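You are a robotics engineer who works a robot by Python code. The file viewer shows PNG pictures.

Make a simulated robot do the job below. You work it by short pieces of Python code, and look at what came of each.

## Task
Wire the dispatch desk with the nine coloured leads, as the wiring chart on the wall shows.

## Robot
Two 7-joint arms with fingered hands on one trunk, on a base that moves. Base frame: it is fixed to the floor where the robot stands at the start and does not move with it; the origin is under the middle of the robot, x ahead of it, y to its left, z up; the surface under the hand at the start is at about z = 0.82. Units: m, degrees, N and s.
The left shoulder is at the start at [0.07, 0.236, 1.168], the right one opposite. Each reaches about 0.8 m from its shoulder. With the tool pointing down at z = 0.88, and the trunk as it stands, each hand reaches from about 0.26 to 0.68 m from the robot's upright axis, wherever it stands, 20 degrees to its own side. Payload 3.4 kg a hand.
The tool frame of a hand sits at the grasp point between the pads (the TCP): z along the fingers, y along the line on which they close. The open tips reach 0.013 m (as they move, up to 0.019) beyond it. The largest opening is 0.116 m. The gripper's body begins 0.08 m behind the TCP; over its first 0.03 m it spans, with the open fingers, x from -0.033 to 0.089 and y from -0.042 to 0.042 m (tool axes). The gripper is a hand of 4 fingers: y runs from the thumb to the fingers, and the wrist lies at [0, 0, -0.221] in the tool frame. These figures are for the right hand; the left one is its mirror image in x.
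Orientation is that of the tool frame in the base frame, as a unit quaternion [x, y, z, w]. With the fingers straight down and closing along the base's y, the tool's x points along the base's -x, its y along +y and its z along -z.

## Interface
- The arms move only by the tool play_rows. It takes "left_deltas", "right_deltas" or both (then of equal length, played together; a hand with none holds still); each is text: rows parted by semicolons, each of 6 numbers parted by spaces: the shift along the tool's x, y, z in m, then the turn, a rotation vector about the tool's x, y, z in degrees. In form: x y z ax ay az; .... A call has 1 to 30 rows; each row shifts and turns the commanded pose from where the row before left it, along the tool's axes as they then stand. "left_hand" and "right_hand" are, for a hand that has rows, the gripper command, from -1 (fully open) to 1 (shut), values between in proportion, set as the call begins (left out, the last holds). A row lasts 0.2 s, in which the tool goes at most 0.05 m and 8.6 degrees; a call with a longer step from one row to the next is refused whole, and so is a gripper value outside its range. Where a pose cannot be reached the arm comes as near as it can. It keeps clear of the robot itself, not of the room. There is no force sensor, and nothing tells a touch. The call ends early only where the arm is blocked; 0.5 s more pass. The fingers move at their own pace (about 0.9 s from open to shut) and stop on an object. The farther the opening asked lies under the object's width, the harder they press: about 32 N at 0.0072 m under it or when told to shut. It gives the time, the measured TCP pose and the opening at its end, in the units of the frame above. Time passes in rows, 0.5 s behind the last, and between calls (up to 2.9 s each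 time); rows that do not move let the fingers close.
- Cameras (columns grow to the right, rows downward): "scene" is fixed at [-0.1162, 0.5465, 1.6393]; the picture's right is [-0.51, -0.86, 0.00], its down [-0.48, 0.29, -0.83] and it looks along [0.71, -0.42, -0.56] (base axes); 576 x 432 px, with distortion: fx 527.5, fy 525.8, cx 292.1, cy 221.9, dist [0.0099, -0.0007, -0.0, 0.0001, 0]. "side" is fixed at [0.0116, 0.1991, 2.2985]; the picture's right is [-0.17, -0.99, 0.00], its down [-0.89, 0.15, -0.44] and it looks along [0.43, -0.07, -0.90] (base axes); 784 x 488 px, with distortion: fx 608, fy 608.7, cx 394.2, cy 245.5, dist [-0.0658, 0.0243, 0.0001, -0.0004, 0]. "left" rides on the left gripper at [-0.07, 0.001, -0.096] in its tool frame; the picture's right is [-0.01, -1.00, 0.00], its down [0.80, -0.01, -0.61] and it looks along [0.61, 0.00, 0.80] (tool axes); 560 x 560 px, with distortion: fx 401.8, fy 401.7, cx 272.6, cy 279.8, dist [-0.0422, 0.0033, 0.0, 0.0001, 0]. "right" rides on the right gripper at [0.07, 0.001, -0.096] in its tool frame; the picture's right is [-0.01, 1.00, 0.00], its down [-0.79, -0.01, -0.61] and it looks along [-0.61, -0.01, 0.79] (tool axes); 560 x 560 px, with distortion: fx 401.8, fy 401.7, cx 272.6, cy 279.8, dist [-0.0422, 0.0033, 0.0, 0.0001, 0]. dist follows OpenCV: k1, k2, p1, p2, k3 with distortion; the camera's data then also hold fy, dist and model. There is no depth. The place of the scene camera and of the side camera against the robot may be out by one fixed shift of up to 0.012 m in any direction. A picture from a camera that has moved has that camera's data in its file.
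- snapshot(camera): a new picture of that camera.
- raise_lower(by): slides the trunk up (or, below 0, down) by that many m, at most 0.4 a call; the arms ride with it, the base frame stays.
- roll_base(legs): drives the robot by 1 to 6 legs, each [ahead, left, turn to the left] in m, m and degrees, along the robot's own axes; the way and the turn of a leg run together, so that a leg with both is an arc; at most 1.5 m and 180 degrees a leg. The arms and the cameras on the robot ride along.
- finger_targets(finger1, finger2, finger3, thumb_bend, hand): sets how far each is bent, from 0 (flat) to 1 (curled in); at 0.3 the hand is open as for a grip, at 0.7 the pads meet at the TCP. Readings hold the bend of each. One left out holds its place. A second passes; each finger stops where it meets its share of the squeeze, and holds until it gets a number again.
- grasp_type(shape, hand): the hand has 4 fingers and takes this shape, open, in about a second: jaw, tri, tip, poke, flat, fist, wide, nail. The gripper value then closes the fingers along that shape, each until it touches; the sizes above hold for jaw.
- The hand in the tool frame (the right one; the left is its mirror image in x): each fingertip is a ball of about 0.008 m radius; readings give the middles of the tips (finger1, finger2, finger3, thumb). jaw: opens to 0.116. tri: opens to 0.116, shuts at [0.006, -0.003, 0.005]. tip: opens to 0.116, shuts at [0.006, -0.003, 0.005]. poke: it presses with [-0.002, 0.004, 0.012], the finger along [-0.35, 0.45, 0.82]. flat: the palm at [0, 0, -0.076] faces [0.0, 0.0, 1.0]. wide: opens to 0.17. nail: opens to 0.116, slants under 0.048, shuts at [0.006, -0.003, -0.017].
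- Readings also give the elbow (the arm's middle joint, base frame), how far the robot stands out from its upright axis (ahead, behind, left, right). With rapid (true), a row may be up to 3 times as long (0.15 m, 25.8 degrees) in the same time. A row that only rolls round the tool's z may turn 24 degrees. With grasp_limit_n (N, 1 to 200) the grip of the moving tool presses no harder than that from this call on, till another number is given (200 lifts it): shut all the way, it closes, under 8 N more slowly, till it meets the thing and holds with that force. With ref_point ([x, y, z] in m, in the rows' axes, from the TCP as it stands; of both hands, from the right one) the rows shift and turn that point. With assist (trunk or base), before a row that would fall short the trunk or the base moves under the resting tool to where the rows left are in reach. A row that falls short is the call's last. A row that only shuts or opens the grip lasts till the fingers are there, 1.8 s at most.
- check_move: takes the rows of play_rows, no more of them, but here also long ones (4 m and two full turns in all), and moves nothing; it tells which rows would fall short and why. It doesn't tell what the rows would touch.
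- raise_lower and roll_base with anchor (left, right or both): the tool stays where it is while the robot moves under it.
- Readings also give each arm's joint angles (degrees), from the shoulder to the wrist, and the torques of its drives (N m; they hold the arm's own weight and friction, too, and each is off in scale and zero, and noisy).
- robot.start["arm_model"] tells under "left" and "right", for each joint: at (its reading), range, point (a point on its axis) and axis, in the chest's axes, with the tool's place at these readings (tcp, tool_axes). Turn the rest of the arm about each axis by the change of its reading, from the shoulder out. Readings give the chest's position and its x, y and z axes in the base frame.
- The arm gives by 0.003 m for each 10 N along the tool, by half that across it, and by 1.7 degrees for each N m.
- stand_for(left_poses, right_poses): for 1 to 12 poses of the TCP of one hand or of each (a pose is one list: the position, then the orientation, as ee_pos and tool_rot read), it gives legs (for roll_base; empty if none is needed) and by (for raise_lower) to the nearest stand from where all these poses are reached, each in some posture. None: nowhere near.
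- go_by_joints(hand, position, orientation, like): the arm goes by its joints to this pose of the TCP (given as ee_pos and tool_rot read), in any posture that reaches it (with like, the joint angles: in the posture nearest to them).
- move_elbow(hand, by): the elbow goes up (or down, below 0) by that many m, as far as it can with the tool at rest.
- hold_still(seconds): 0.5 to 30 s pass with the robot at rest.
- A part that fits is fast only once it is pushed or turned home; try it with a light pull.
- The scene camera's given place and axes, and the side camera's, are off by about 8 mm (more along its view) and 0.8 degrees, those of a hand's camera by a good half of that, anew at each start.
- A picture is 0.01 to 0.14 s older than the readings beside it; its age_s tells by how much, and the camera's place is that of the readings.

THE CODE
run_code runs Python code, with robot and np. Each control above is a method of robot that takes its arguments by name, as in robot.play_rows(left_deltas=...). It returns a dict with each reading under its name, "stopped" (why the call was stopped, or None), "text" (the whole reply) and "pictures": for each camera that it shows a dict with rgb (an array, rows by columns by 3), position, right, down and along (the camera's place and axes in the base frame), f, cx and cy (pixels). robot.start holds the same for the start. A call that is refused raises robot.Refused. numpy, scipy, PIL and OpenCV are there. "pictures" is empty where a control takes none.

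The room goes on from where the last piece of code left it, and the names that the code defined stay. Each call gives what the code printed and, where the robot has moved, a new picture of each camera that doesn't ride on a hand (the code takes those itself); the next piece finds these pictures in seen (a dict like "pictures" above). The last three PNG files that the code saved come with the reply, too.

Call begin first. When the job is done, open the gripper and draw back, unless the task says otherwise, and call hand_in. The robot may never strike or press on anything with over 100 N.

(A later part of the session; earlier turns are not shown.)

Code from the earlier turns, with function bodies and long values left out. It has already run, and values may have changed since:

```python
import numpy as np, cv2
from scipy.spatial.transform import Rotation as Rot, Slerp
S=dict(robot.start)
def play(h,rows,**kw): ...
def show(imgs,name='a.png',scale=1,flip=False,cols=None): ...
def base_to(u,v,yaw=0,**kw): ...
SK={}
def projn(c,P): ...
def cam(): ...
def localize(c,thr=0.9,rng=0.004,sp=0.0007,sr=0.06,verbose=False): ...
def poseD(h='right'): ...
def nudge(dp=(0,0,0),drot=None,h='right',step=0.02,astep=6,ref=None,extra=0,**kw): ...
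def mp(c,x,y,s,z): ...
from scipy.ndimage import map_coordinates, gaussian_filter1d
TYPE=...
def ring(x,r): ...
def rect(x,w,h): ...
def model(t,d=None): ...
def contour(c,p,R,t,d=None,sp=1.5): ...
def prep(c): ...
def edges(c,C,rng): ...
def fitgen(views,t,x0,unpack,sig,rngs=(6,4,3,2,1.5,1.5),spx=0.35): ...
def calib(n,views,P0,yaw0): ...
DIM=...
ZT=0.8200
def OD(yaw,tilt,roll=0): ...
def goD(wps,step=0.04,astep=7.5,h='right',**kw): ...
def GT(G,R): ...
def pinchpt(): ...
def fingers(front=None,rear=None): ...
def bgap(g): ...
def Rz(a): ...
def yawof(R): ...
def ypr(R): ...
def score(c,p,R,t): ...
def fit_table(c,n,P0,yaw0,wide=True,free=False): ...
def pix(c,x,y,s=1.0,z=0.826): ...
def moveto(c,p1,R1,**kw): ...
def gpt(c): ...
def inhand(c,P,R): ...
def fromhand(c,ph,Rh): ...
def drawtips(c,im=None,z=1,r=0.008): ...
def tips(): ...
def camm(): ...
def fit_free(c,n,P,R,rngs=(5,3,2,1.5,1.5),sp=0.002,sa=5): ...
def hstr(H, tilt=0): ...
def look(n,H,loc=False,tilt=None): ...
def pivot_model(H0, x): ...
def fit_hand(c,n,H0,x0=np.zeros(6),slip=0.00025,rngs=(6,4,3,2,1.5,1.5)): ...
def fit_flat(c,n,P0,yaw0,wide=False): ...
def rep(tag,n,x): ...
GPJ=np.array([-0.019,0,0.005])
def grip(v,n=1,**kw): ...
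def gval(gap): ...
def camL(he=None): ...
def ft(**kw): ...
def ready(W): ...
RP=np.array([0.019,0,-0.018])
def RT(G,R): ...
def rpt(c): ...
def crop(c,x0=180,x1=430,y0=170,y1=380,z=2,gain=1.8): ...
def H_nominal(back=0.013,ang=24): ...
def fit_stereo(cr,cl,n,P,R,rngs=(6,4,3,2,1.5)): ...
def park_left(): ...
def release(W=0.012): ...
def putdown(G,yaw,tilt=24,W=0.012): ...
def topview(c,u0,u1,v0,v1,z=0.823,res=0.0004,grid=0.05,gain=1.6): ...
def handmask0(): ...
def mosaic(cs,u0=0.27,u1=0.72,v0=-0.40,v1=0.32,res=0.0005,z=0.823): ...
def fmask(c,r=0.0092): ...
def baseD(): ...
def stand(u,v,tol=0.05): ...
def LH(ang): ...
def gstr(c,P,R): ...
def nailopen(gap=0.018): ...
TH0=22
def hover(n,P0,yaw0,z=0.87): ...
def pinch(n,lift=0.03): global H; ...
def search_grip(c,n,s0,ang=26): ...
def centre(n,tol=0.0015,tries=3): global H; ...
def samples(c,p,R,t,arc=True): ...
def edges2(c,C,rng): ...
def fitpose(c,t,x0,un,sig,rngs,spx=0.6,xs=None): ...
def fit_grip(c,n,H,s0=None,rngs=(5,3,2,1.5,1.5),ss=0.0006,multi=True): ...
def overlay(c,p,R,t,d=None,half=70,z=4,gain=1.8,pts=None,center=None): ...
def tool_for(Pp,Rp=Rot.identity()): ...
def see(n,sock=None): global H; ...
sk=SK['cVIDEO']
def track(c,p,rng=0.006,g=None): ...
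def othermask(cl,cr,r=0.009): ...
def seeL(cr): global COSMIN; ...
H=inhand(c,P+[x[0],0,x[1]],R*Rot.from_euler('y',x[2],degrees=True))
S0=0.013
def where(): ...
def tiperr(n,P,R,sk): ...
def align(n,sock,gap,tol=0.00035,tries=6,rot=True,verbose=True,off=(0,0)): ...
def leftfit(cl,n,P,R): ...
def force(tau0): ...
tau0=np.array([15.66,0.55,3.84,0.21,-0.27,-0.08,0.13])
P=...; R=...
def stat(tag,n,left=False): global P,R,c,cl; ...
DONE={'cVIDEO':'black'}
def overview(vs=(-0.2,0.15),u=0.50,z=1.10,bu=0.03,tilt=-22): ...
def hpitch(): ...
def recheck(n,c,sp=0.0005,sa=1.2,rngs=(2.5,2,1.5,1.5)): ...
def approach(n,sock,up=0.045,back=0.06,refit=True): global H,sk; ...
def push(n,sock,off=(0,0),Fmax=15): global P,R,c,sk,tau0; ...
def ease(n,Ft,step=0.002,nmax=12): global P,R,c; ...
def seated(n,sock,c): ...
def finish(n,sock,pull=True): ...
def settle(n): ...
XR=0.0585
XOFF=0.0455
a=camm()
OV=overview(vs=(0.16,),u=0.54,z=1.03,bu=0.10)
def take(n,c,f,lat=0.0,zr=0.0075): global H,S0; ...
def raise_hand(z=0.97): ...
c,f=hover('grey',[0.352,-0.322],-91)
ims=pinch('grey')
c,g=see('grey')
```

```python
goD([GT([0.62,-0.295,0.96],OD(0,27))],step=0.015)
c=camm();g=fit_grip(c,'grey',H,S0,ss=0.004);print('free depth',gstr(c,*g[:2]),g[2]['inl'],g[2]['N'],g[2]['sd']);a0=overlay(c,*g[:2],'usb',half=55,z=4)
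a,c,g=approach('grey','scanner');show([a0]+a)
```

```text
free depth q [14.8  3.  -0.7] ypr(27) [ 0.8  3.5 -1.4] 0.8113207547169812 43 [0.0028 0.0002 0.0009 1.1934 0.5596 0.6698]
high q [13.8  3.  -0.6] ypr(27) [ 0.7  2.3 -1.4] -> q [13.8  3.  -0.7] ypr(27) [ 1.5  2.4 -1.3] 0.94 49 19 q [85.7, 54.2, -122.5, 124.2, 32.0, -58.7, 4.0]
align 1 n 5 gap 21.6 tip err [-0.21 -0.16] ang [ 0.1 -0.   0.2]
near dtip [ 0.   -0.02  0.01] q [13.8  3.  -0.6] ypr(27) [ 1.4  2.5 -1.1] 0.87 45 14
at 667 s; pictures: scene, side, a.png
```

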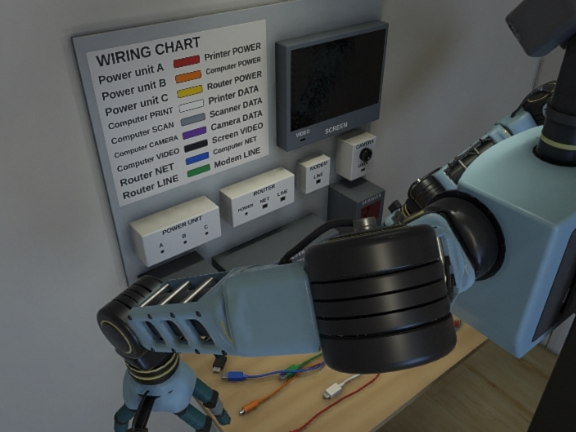

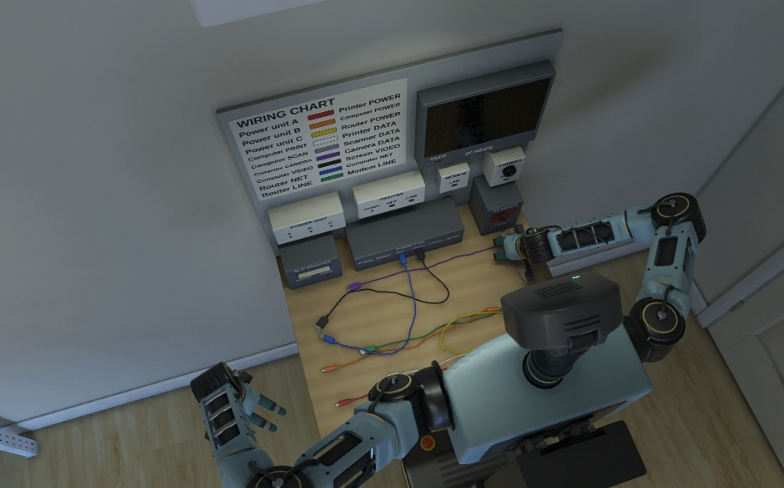

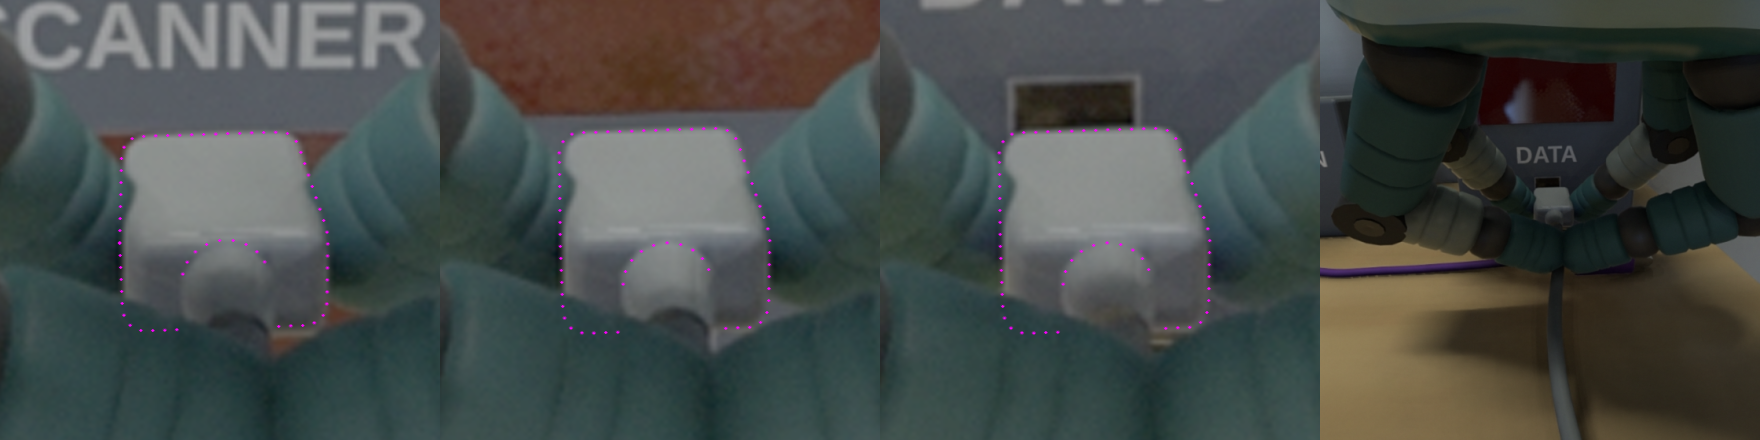

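```python
def finish(n,sock,pull=True):
    W=DIM[TYPE[n]][1]/1000;g0=sk[0]-P[0]
    if pull:
        g1=ease(n,-2.5);print('pull gave mm',round((g1-g0)*1000,1))
        if g1-g0>0.0032: print('NOT HOLDING');return [overlay(c,P,R,TYPE[n],half=55,z=4)]
        ease(n,3.0)
    else: ease(n,2.0)
    release(max(W,0.017));nudge((-0.012,0,0.035),step=0.012)
    c2=localize(camm(),rng=0.003);x=seated(n,sock,c2);DONE[sock]=n
    return [overlay(c2,SK[sock],Rot.identity(),TYPE[n],half=55,z=4),cv2.resize(c2['rgb'][::-1,::-1],(440,440),interpolation=cv2.INTER_AREA)]
def plugin(n,sock,**kw):
    ok=push(n,sock,**kw)
    return finish(n,sock) if ok else [overlay(c,P,R,TYPE[n],half=55,z=4)]
show(plugin('grey','scanner'))
```

```text
align 2 n 5 gap 14.0 tip err [0.13 0.27] ang [-0.  -0.   0.1]
10.6(0.2,-0.2)F2 9.4(0.1,0.2)F3 8.7(-0.0,0.2)F3 7.8(0.2,-0.1)F4 7.3(0.2,-0.2)F4 6.2(-0.1,-0.5)F7 5.4(-0.3,0.9)F9 1.6(-0.1,-0.1)F7 0.8(0.0,0.8)F9 0.5(0.0,0.5)F8 -0.3(-0.1,0.2)F10 -1.9(-0.1,-0.1)F13 -4.6(-0.4,-0.4)F12 NOT SURE
at 682 s; pictures: scene, side, a.png
```

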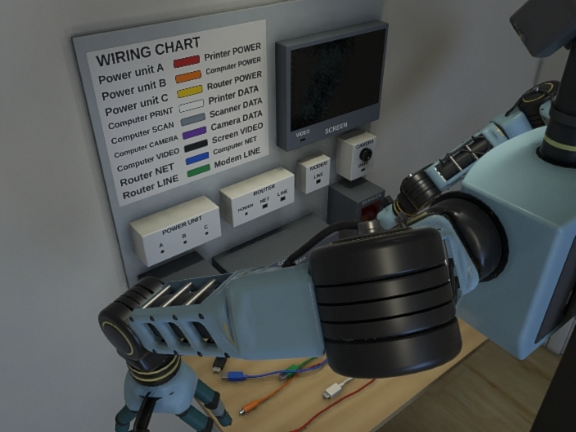

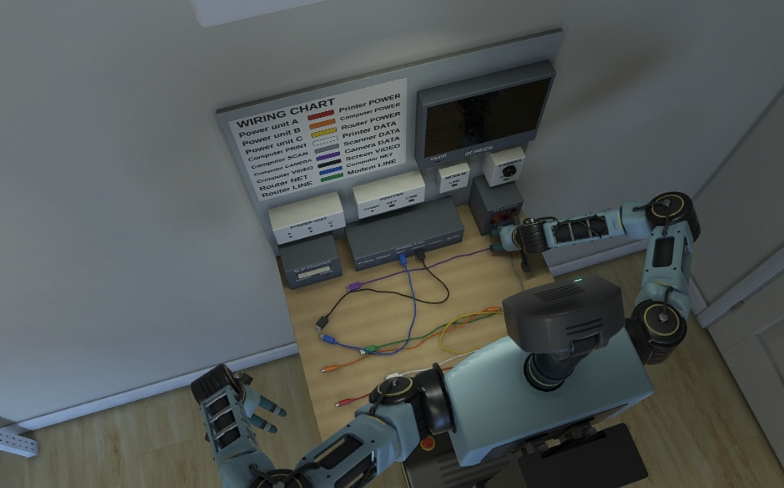

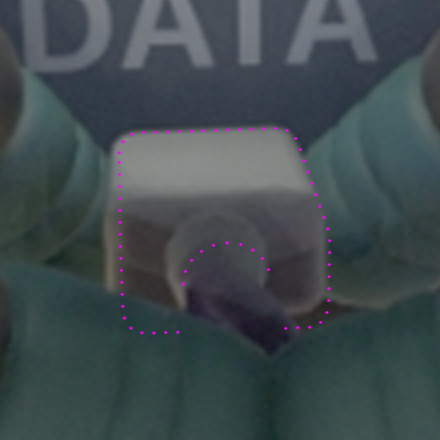

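```python
ims=[]
for k in range(3):
    nudge((-0.003,0,0));F=stat('ease','grey');ims.append(overlay(c,sk,Rot.identity(),'usb',half=55,z=4))
    if F[0]<2: break
print(tips());show(ims)
```

```text
ease gap -4.2 err [-0.41 -0.29] F [9.1 0.3 2.7] 
ease gap -3.9 err [-0.45 -0.34] F [6.3 0.  1. ] 
ease gap -3.3 err [-0.62 -0.4 ] F [ 0.6 -0.3  2.8] 
[[19.1, 7.0, -17.0], [-18.1, 17.6, 6.9], [-19.3, -10.6, 5.9], [19.0, -5.0, -16.4]]
at 684 s; pictures: scene, side, a.png
```

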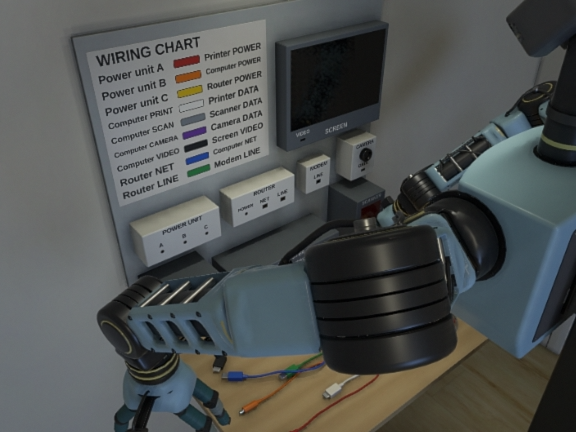

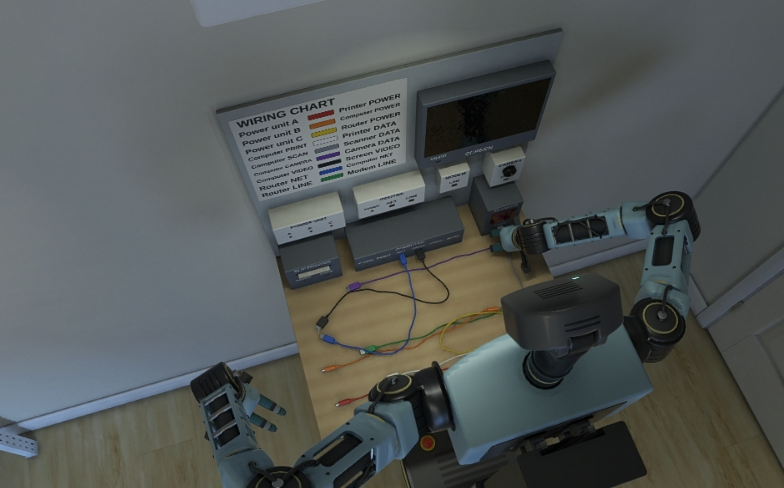

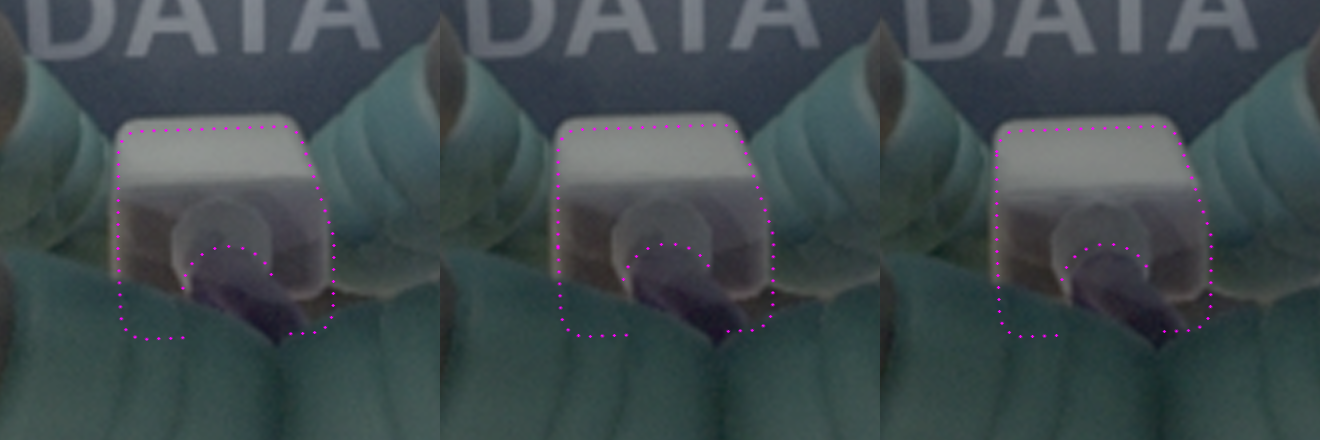

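```python
grip(gval(0.027),n=3,grasp_limit_n=200);print(tips())
c1=localize(camm(),rng=0.003)
nudge((-0.012,0,0.035),step=0.012)
c2=localize(camm(),rng=0.003);x=seated('grey','scanner',c2)
show([overlay(c1,sk,Rot.identity(),'usb',half=55,z=4),overlay(c2,sk,Rot.identity(),'usb',half=55,z=4),cv2.resize(c2['rgb'][::-1,::-1],(440,440),interpolation=cv2.INTER_AREA)])
```

```text
[[19.3, 22.1, -17.4], [-18.3, 21.1, -16.6], [-19.0, -21.6, -17.0], [19.2, -21.8, -18.6]]
scanner grey out by mm -0.88 inl 0.62 76 labels 5
at 687 s; pictures: scene, side, a.png
```

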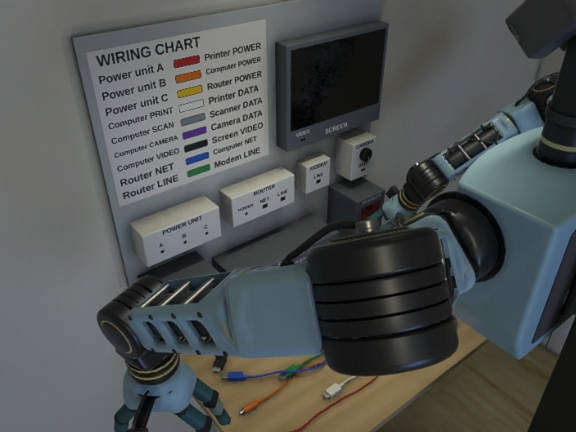

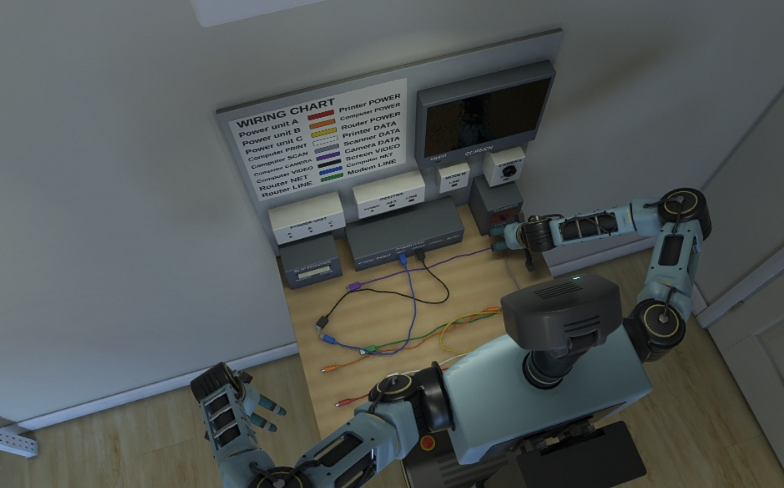

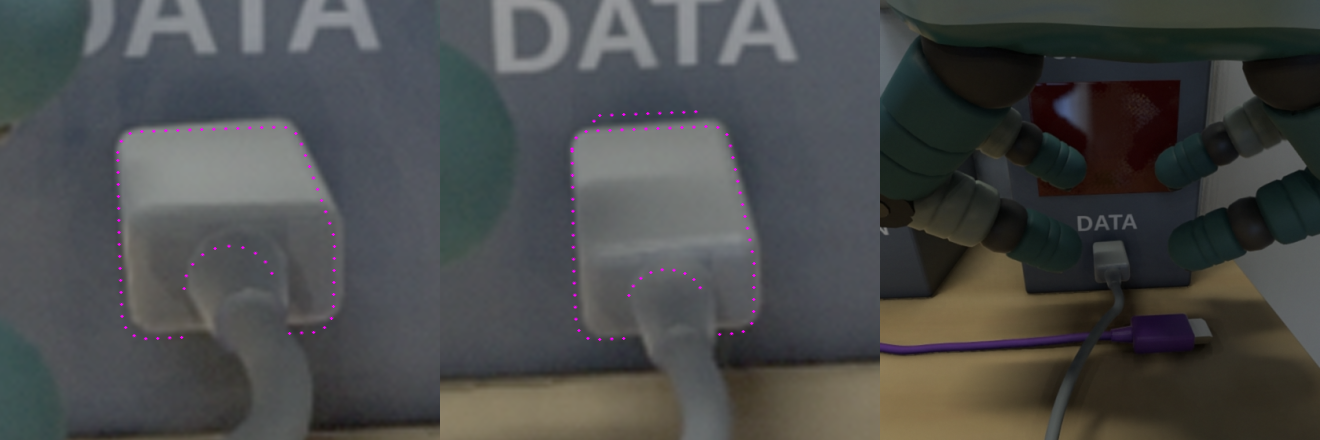

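```python
DONE['scanner']='grey'
def push(n,sock,off=(0,0),Fmax=12.5):
    global tau0,sk,c,P,R
    sk=SK[sock]+[0,off[0],off[1]];t=TYPE[n];tl=DIM[t][4]/1000
    c,P,R=align(n,sock,tl+0.0065,tol=0.0005,off=off);taus=[]
    for k in range(2):
        e=tiperr(n,P,R,sk);nudge((0.0015,-0.6*e[1],-0.6*e[2]));c,P,R=where();taus.append(S['right_joint torques'])
    tau0=np.mean(taus,0)
    c,P,R=align(n,sock,sk[0]-P[0],tol=0.0004,rot=False,tries=4,off=off,verbose=False)
    log=[];last=sk[0]-P[0];stall=0;ok=False;snapped=False;Fp=0
    for k in range(24):
        e=tiperr(n,P,R,sk);gap=sk[0]-P[0];g=0.6 if gap>tl-0.002 else 0.3
        nudge((0.0016,-g*e[1],-g*e[2]));c,P,R=where();F=force(tau0);gap=sk[0]-P[0];e=tiperr(n,P,R,sk)*1000
        log.append('%.1f(%.1f,%.1f)F%.0f'%(gap*1000,e[1],e[2],F[0]))
        if last-gap>0.0022 and gap<0.0028 and Fp>3.5: snapped=True;log.append('SNAP')
        stall=stall+1 if last-gap<0.0007 and gap<0.0022 else 0;last=gap;Fp=F[0]
        if gap>tl-0.0015 and F[0]>7: print('BLOCKED at the mouth');break
        if snapped and stall>=1 and F[0]>7.5: ok=True;break
        if gap<0.0015 and F[0]>9 and stall>=2: ok=True;break
        if F[0]>Fmax or gap<-0.004: break
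    print(' '.join(log),'OK' if ok else 'NOT SURE');return ok
def finish(n,sock,pull=True):
    W=DIM[TYPE[n]][1]/1000;g0=sk[0]-P[0]
    if pull:
        g1=ease(n,-2.5);print('pull gave mm',round((g1-g0)*1000,1))
        if g1-g0>0.0032: print('NOT HOLDING');return [overlay(c,P,R,TYPE[n],half=55,z=4)]
        ease(n,2.0)
    else: ease(n,2.0)
    grip(gval(max(W,0.017)+0.009),n=3,grasp_limit_n=200);nudge((-0.012,0,0.035),step=0.012)
    c2=localize(camm(),rng=0.003);x=seated(n,sock,c2);DONE[sock]=n
    return [overlay(c2,SK[sock],Rot.identity(),TYPE[n],half=55,z=4),cv2.resize(c2['rgb'][::-1,::-1],(440,440),interpolation=cv2.INTER_AREA)]
nudge((-0.04,0,0.05));raise_hand(0.99);fingers(front=0,rear=0)
goD([(np.array([0.655,-0.27,0.99]),OD(0,-8))]);c=localize(cam(),rng=0.003);a=overlay(c,SK['scanner'],Rot.identity(),'usb',half=40,z=6);print(c['n'],c['position'])
goD([(np.array([0.58,-0.27,1.03]),OD(0,-8))])
OV=overview(vs=(-0.2,),u=0.48,z=1.08,bu=0.0);show([mosaic(OV,0.29,0.72,-0.40,0.1,res=0.0006),a])
```

```text
4 [ 0.5959 -0.2596  1.1039]
at 698 s; pictures: scene, side, a.png
```

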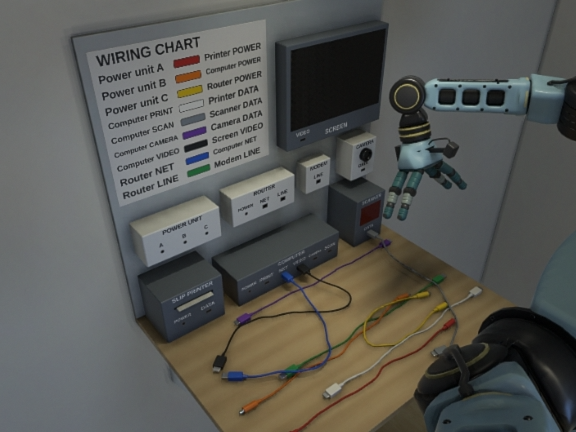

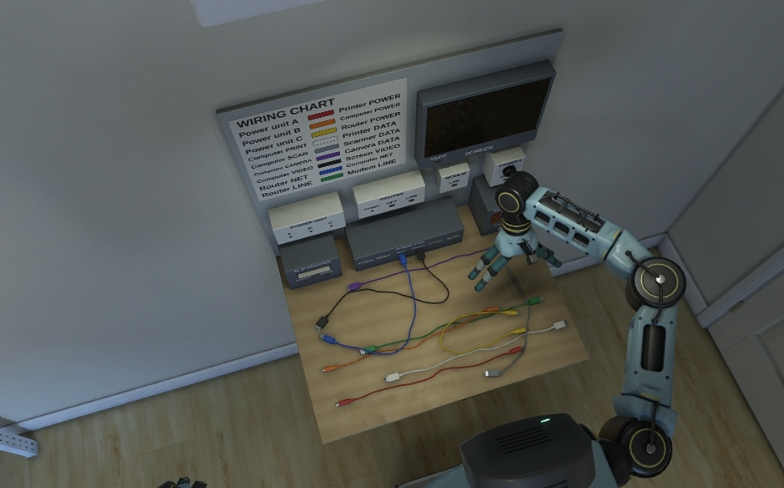

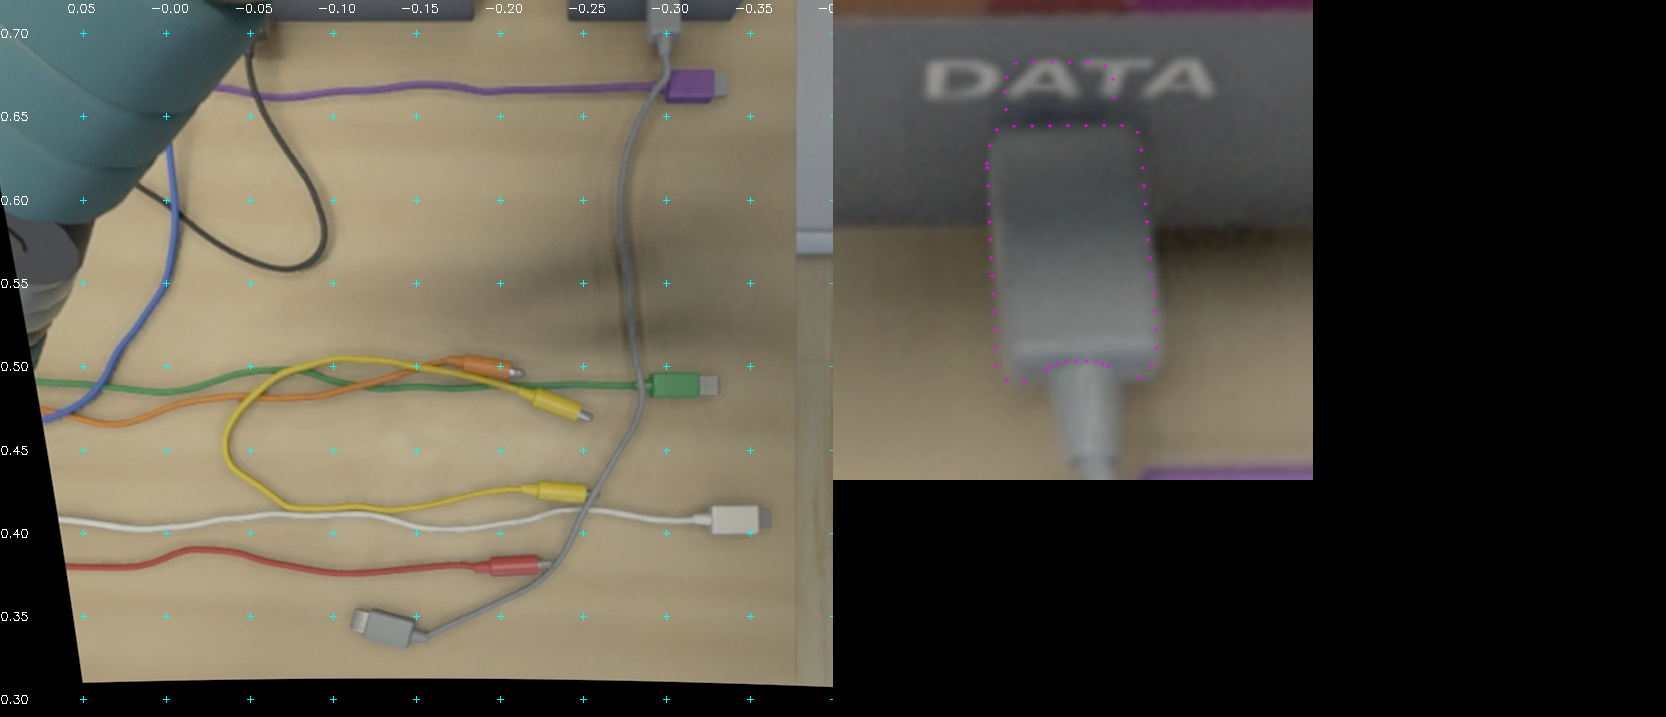

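```python
def cable_pt(c,n,P,R,rad=0.0205):
    t=TYPE[n];E=P+R.apply([-0.038,0,0]);im=prep(c)
    def col(X):
        u=projn(c,np.atleast_2d(X)).astype(np.float32);return cv2.remap(im,u[None,:,0],u[None,:,1],cv2.INTER_LINEAR)[0]
    ref=col(np.array([P+R.apply([x,y,0.001]) for x in(-0.033,-0.035,-0.037) for y in(-0.001,0,0.001)])).mean(0)
    ch=lambda a:np.log(a+6)-np.log(a+6).mean(-1,keepdims=True)*0.7
    an=np.arange(-70,70.1,1.5);sc_=[]
    for a in an:
        d=(R*Rz(a)).apply([-1,0,0]);nn=np.cross([0,0,1],d);X=np.array([E+d*r-[0,0,0.0012*r/0.02] for r in np.linspace(0.008,rad,7)])
        dd=lambda X:np.linalg.norm(ch(col(X))-ch(ref),axis=1)
        sc_.append(np.mean(dd(X)+0.5*dd(X+nn*0.001)+0.5*dd(X-nn*0.001)))
    sc_=gaussian_filter1d(np.array(sc_),1.5);a=an[np.argmin(sc_)]
    return E+(R*Rz(a)).apply([-rad,0,0]),a
def take(n,c,f,zr=0.0075,drag=None,kink=None):
    global H,S0
    t=TYPE[n];W=DIM[t][1]/1000;P,R=f[:2]
    G,a=cable_pt(c,n,P,R)
    if kink is not None: a=kink;G=P+R.apply([-0.038,0,0])+(R*Rz(a)).apply([-0.0205,0,0])
    ims=[overlay(c,P,R,t,half=70,z=3,pts=[projn(c,G)],center=projn(c,P+R.apply([-0.025,0,0])))]
    d=P+R.apply([-0.014,0,0])-G;yaw=np.degrees(np.arctan2(d[1],d[0]));yaw=yawof(R)+(yaw-yawof(R)+180)%360-180;Gl=R.inv().apply(G-P)
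    moveto(c,*RT([G[0],G[1],ZT+0.03],OD(yaw,TH0)),step=0.012)
    c=camm();f2=fit_flat(c,n,P,yawof(R));d=R.inv().apply(f2[0]-P)
    if f2[2]['inl']>0.7: P=P+R.apply([d[0]*0.3,d[1],0])
    G=P+R.apply(Gl);moveto(c,*RT([G[0],G[1],ZT+zr],OD(yaw,TH0)),step=0.008)
    c=camm();xr=[0.0585-Rz(yaw).inv().apply(rpt(c)-G)[0]]
    grip(1,n=3,grasp_limit_n=8);c=camm();xr.append(0.0585-Rz(yaw).inv().apply(rpt(c)-G)[0]);zr=rpt(c)[2]
    if drag is None: drag=0.035 if abs(a)>15 else 0
    nudge((0,0,0.012 if drag else 0.018),step=0.006)
    if drag: nudge(Rz(yaw).apply([-drag,0,0]),step=0.008);nudge((0,0,0.006))
    play('right',[[0]*6],grasp_limit_n=200)
    ft(finger2=0.45,finger3=0.45);b=bgap(W+0.022);ft(finger2=b,finger3=b)
    c=camm();ims.append(crop(c,200,410,170,380));R9=OD(yaw,9)
    p1=rpt(c)-R9.apply(RP);p1[2]+=ZT+0.0098-(p1+R9.apply(GPJ))[2]
    moveto(c,p1,R9,step=0.006)
    S0=float(np.mean(xr))-XOFF;print('kink',a,'xr',np.round(xr,4),'zr',round(zr,4))
    ims+=centre(n,tries=1);return ims
goD([(np.array([0.46,-0.15,1.0]),OD(0,10))])
base_to(-0.07,0.03)
c,f=hover('grey',[0.346,-0.121],76)
assert f[2]['inl']>0.75
ims=take('grey',c,f);show(ims)
```

```text
hover [ 0.3476 -0.1194  0.8248] 74.6 inl 0.99 q [86.7, 59.4, -123.0, 111.5, 85.5, -37.5, -117.4]
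kink 51.5 xr [0.0592 0.0595] zr 0.8298
centre q [14.1  0.  -1.9] ypr(27) [-2.5  4.5  2.2] lat 0.1 0.93 85 z 0.8314
at 718 s; pictures: scene, side, a.png
```

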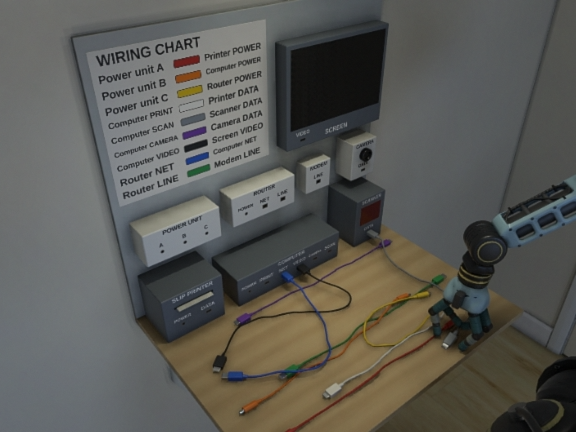

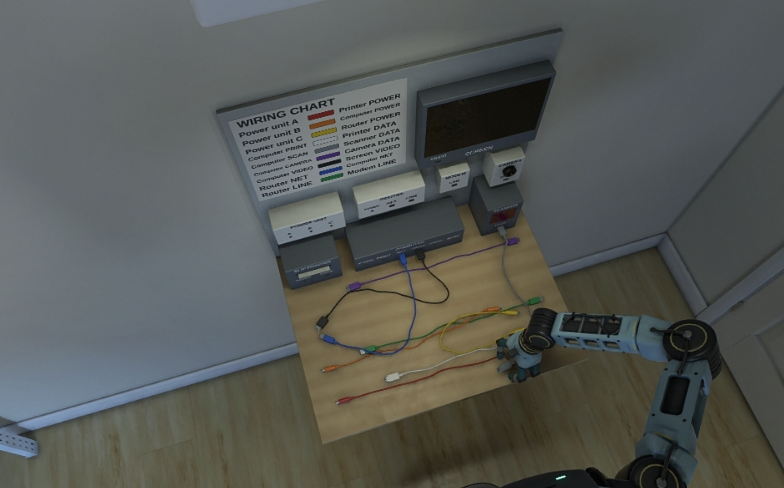

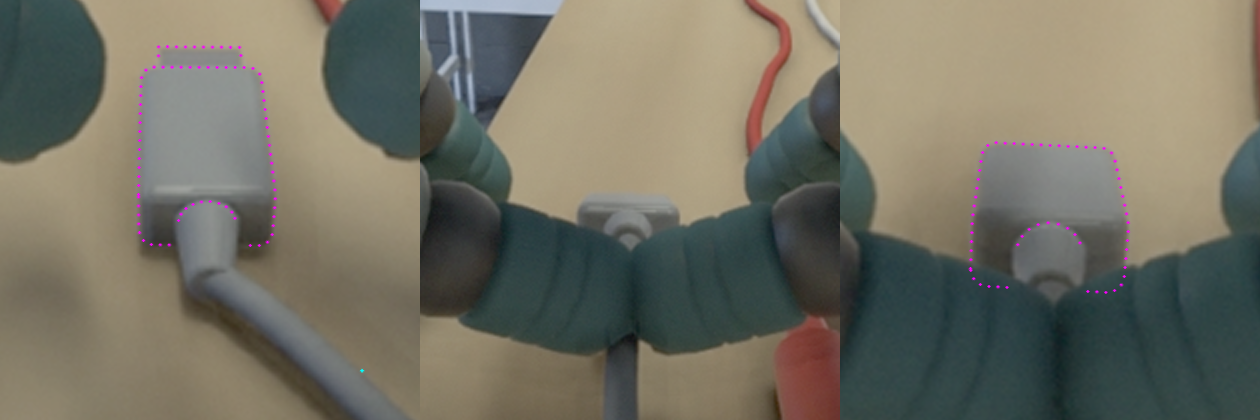

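```python
ims=settle('grey');ims+=pinch('grey')
goD([GT([0.37,-0.15,0.93],OD(85,15)),GT([0.46,-0.12,0.99],OD(50,18))],step=0.015)
base_to(0.05,0.03);print(pinchpt())
goD([GT([0.60,-0.14,0.97],OD(10,25))],step=0.015)
base_to(0.17,0.0,anchor='right')
a,c,g=approach('grey','cSCAN');show(ims[1:]+a)
```

```text
centre q [13.9  0.2 -1.1] ypr(27) [-2.6  0.8 -0.4] lat 0.2 0.91 74 z 0.8299
held q [13.8  0.7 -2.5] ypr(27) [-2.2  3.3  0.2] 0.98 47 [[18.8, 8.5, -17.7], [-18.6, 14.9, 5.8], [-18.7, -13.4, 6.0], [18.9, -3.7, -16.4]]
[ 0.5801 -0.121   0.9877]
high q [13.8  0.7 -2.5] ypr(27) [-2.2  3.3  0.2] -> q [13.8  0.6 -2.6] ypr(27) [-1.8  3.7  0.4] 0.98 47 18 q [85.5, 47.9, -120.0, 124.8, 33.3, -64.2, 4.8]
align 1 n 5 gap 21.1 tip err [ 0.19 -0.57] ang [0.3 0.2 0. ]
near dtip [0.01 0.01 0.09] q [13.8  0.6 -2.5] ypr(27) [-1.7  3.5  0.2] 0.96 46 17
at 735 s; pictures: scene, side, a.png
```

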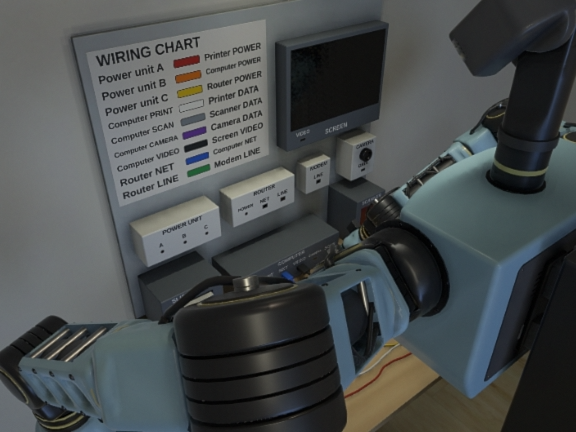

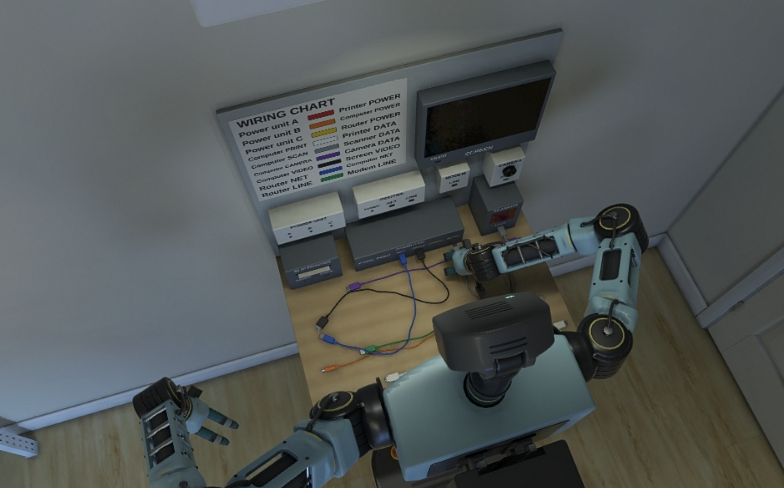

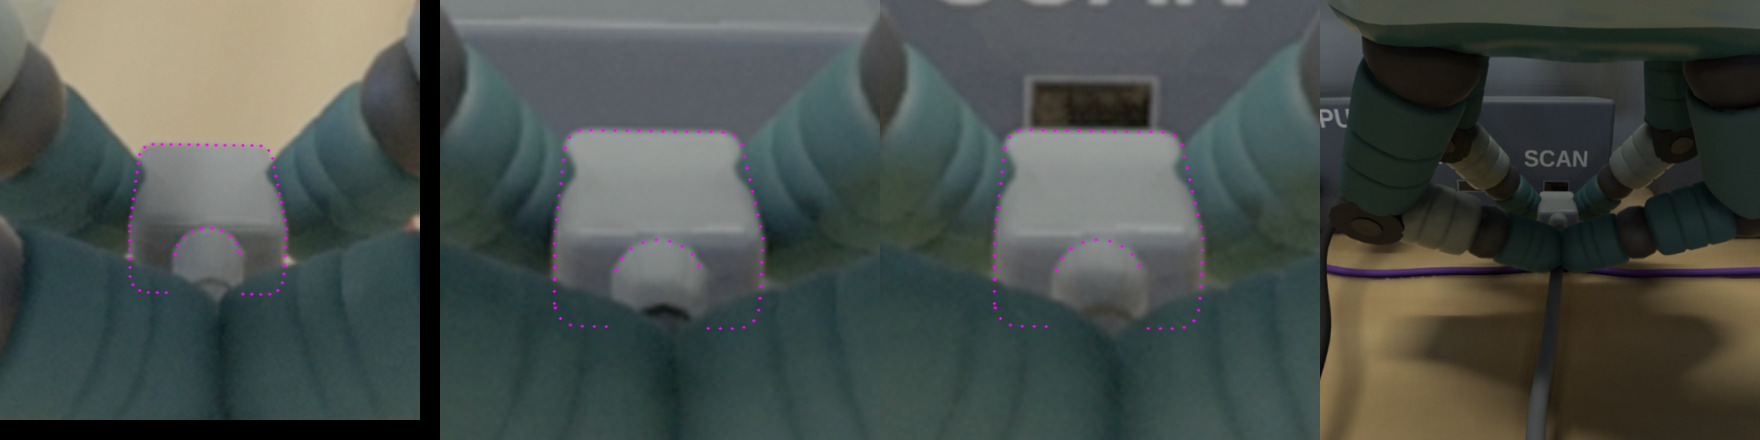

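```python
show(plugin('grey','cSCAN'))
```

```text
align 1 n 5 gap 15.6 tip err [0.04 0.39] ang [ 0.4  0.3 -0.1]
10.7(-0.1,0.2)F2 8.2(-0.6,-0.3)F-0 7.2(-0.3,0.4)F2 6.3(-0.3,0.4)F3 5.4(0.4,0.1)F3 4.8(0.5,0.2)F4 3.9(0.2,0.1)F5 3.0(0.3,0.2)F7 2.7(0.2,0.6)F7 -0.9(0.3,0.6)F7 SNAP -1.7(0.1,0.2)F7 -2.2(0.3,0.1)F9 OK
-2.0/F7 -1.8/F4 -1.4/F1 -0.7/F-3
pull gave mm 1.5
-1.0/F-1 -1.3/F2
cSCAN grey out by mm -0.98 inl 0.88 110 labels 5
at 751 s; pictures: scene, side, a.png
```

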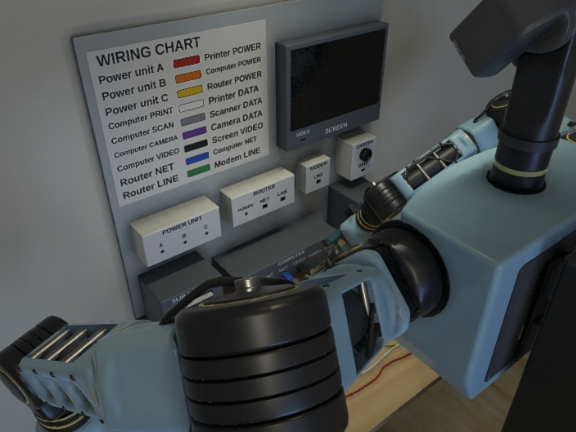

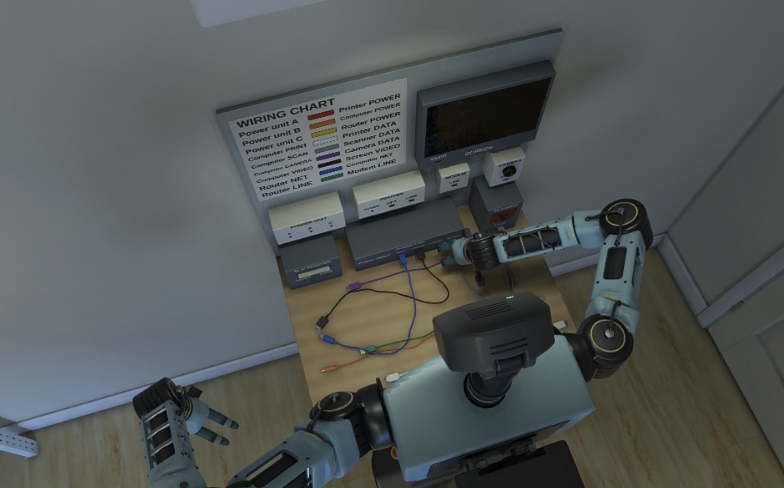

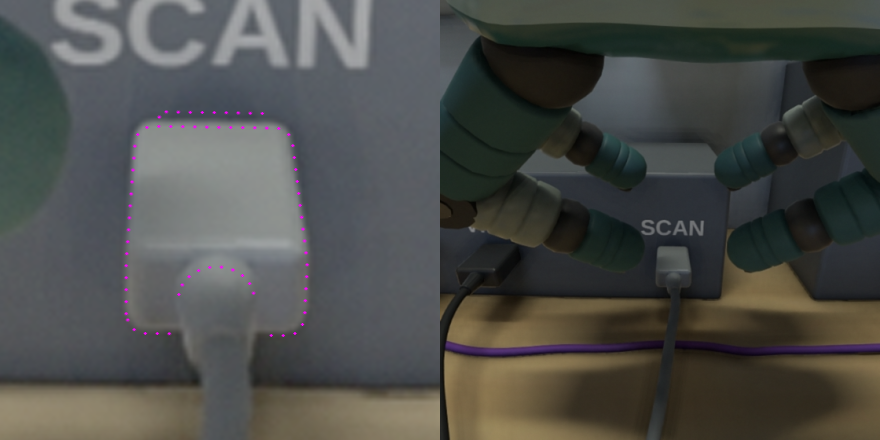

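```python
nudge((-0.04,0,0.05));raise_hand(0.97)
base_to(0.14,0.28)
nailopen(0.012);ft(finger2=0.45,finger3=0.45);ft(finger2=0.685,finger3=0.685);print(tips())
def rake(A,B,yaw=0,tilt=5,z=0.0098,zh=0.88):
    R=OD(yaw,tilt)
    goD([GT([A[0],A[1],zh],R)],step=0.025)
    c=localize(camm(),rng=0.003);moveto(c,*GT([A[0],A[1],ZT+0.024],R),step=0.012)
    c=localize(camm(),rng=0.003);moveto(c,*GT([A[0],A[1],ZT+z],R),step=0.007)
    c1=camm()
    nudge((B[0]-A[0],B[1]-A[1],0),step=0.007);c2=camm()
    d=np.array([A[0]-B[0],A[1]-B[1],0]);nudge(d/np.linalg.norm(d)*0.004+[0,0,0.002]);nudge((0,0,0.05),step=0.015)
    return [crop(c1,130,480,170,420,z=1.3),crop(c2,130,480,170,420,z=1.3)]
goD([GT([0.60,0.08,0.95],OD(0,5))])
ims=rake((0.657,0.078),(0.59,0.10))
c=localize(camm(),rng=0.003)
show(ims+[c['rgb'][::-1,::-1]])
```

```text
[[19.2, 14.1, -18.2], [-18.9, 11.4, 4.8], [-19.0, -11.9, 4.2], [18.7, -13.4, -18.2]]
at 768 s; pictures: scene, side, a.png
```

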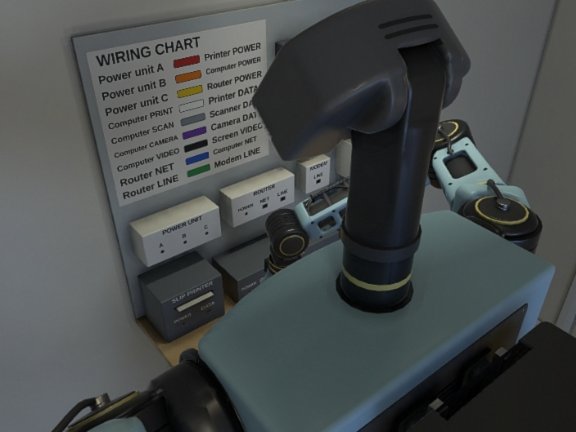

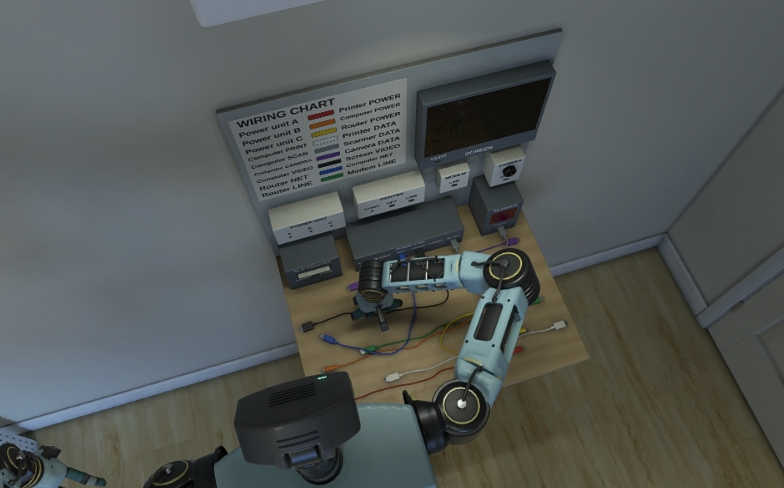

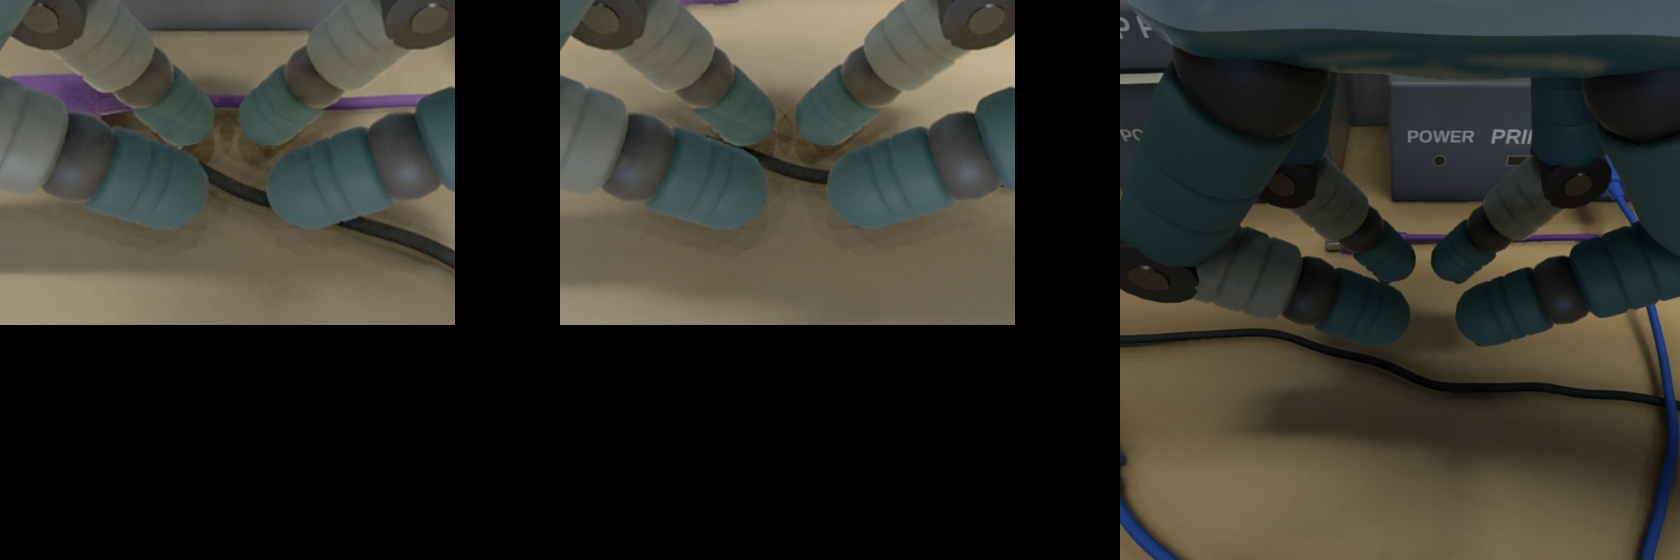

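```python
ims=rake((0.628,0.165),(0.575,0.14))
ims+=rake((0.6865,0.122),(0.648,0.122))
OV=overview(vs=(0.12,),u=0.56,z=1.02,bu=0.12);show([mosaic(OV,0.43,0.72,-0.12,0.33,res=0.0005)])
```

```text
at 789 s; pictures: scene, side, a.png
```

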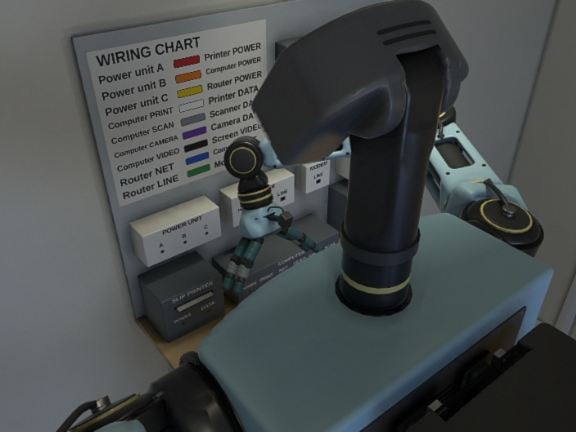

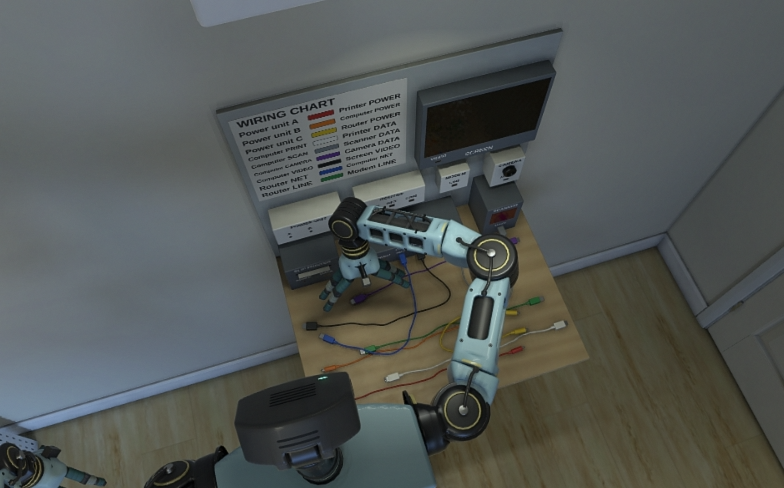

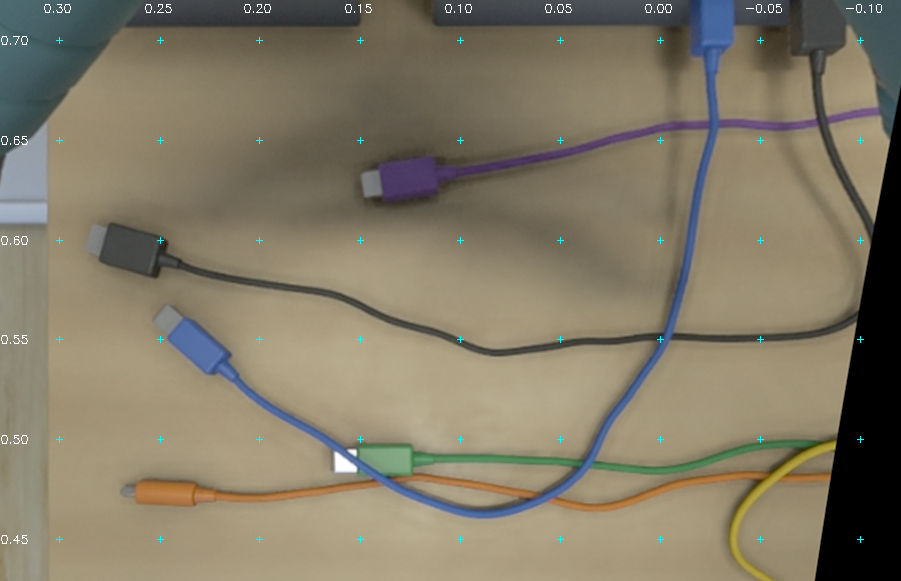

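```python
nailopen(0.012);ft(finger2=0.45,finger3=0.45);ft(finger2=0.685,finger3=0.685)
ims=rake((0.657,0.104),(0.6305,0.104))
stand(0.14,0.30)
goD([RT([0.60,0.07,0.93],OD(45,12))])
c,f=hover('purple',[0.618,0.138],90,z=0.89)
G,a=cable_pt(c,'purple',*f[:2]);print(G,a)
show([overlay(c,*f[:2],'usb'),c['rgb'][::-1,::-1]])
```

```text
hover [0.6078 0.1352 0.8248] 104.1 inl 0.99 q [79.8, 50.1, -107.6, 91.5, 102.9, -50.8, -147.5]
[0.6228 0.0787 0.8248] 2.0
at 809 s; pictures: scene, side, a.png
```

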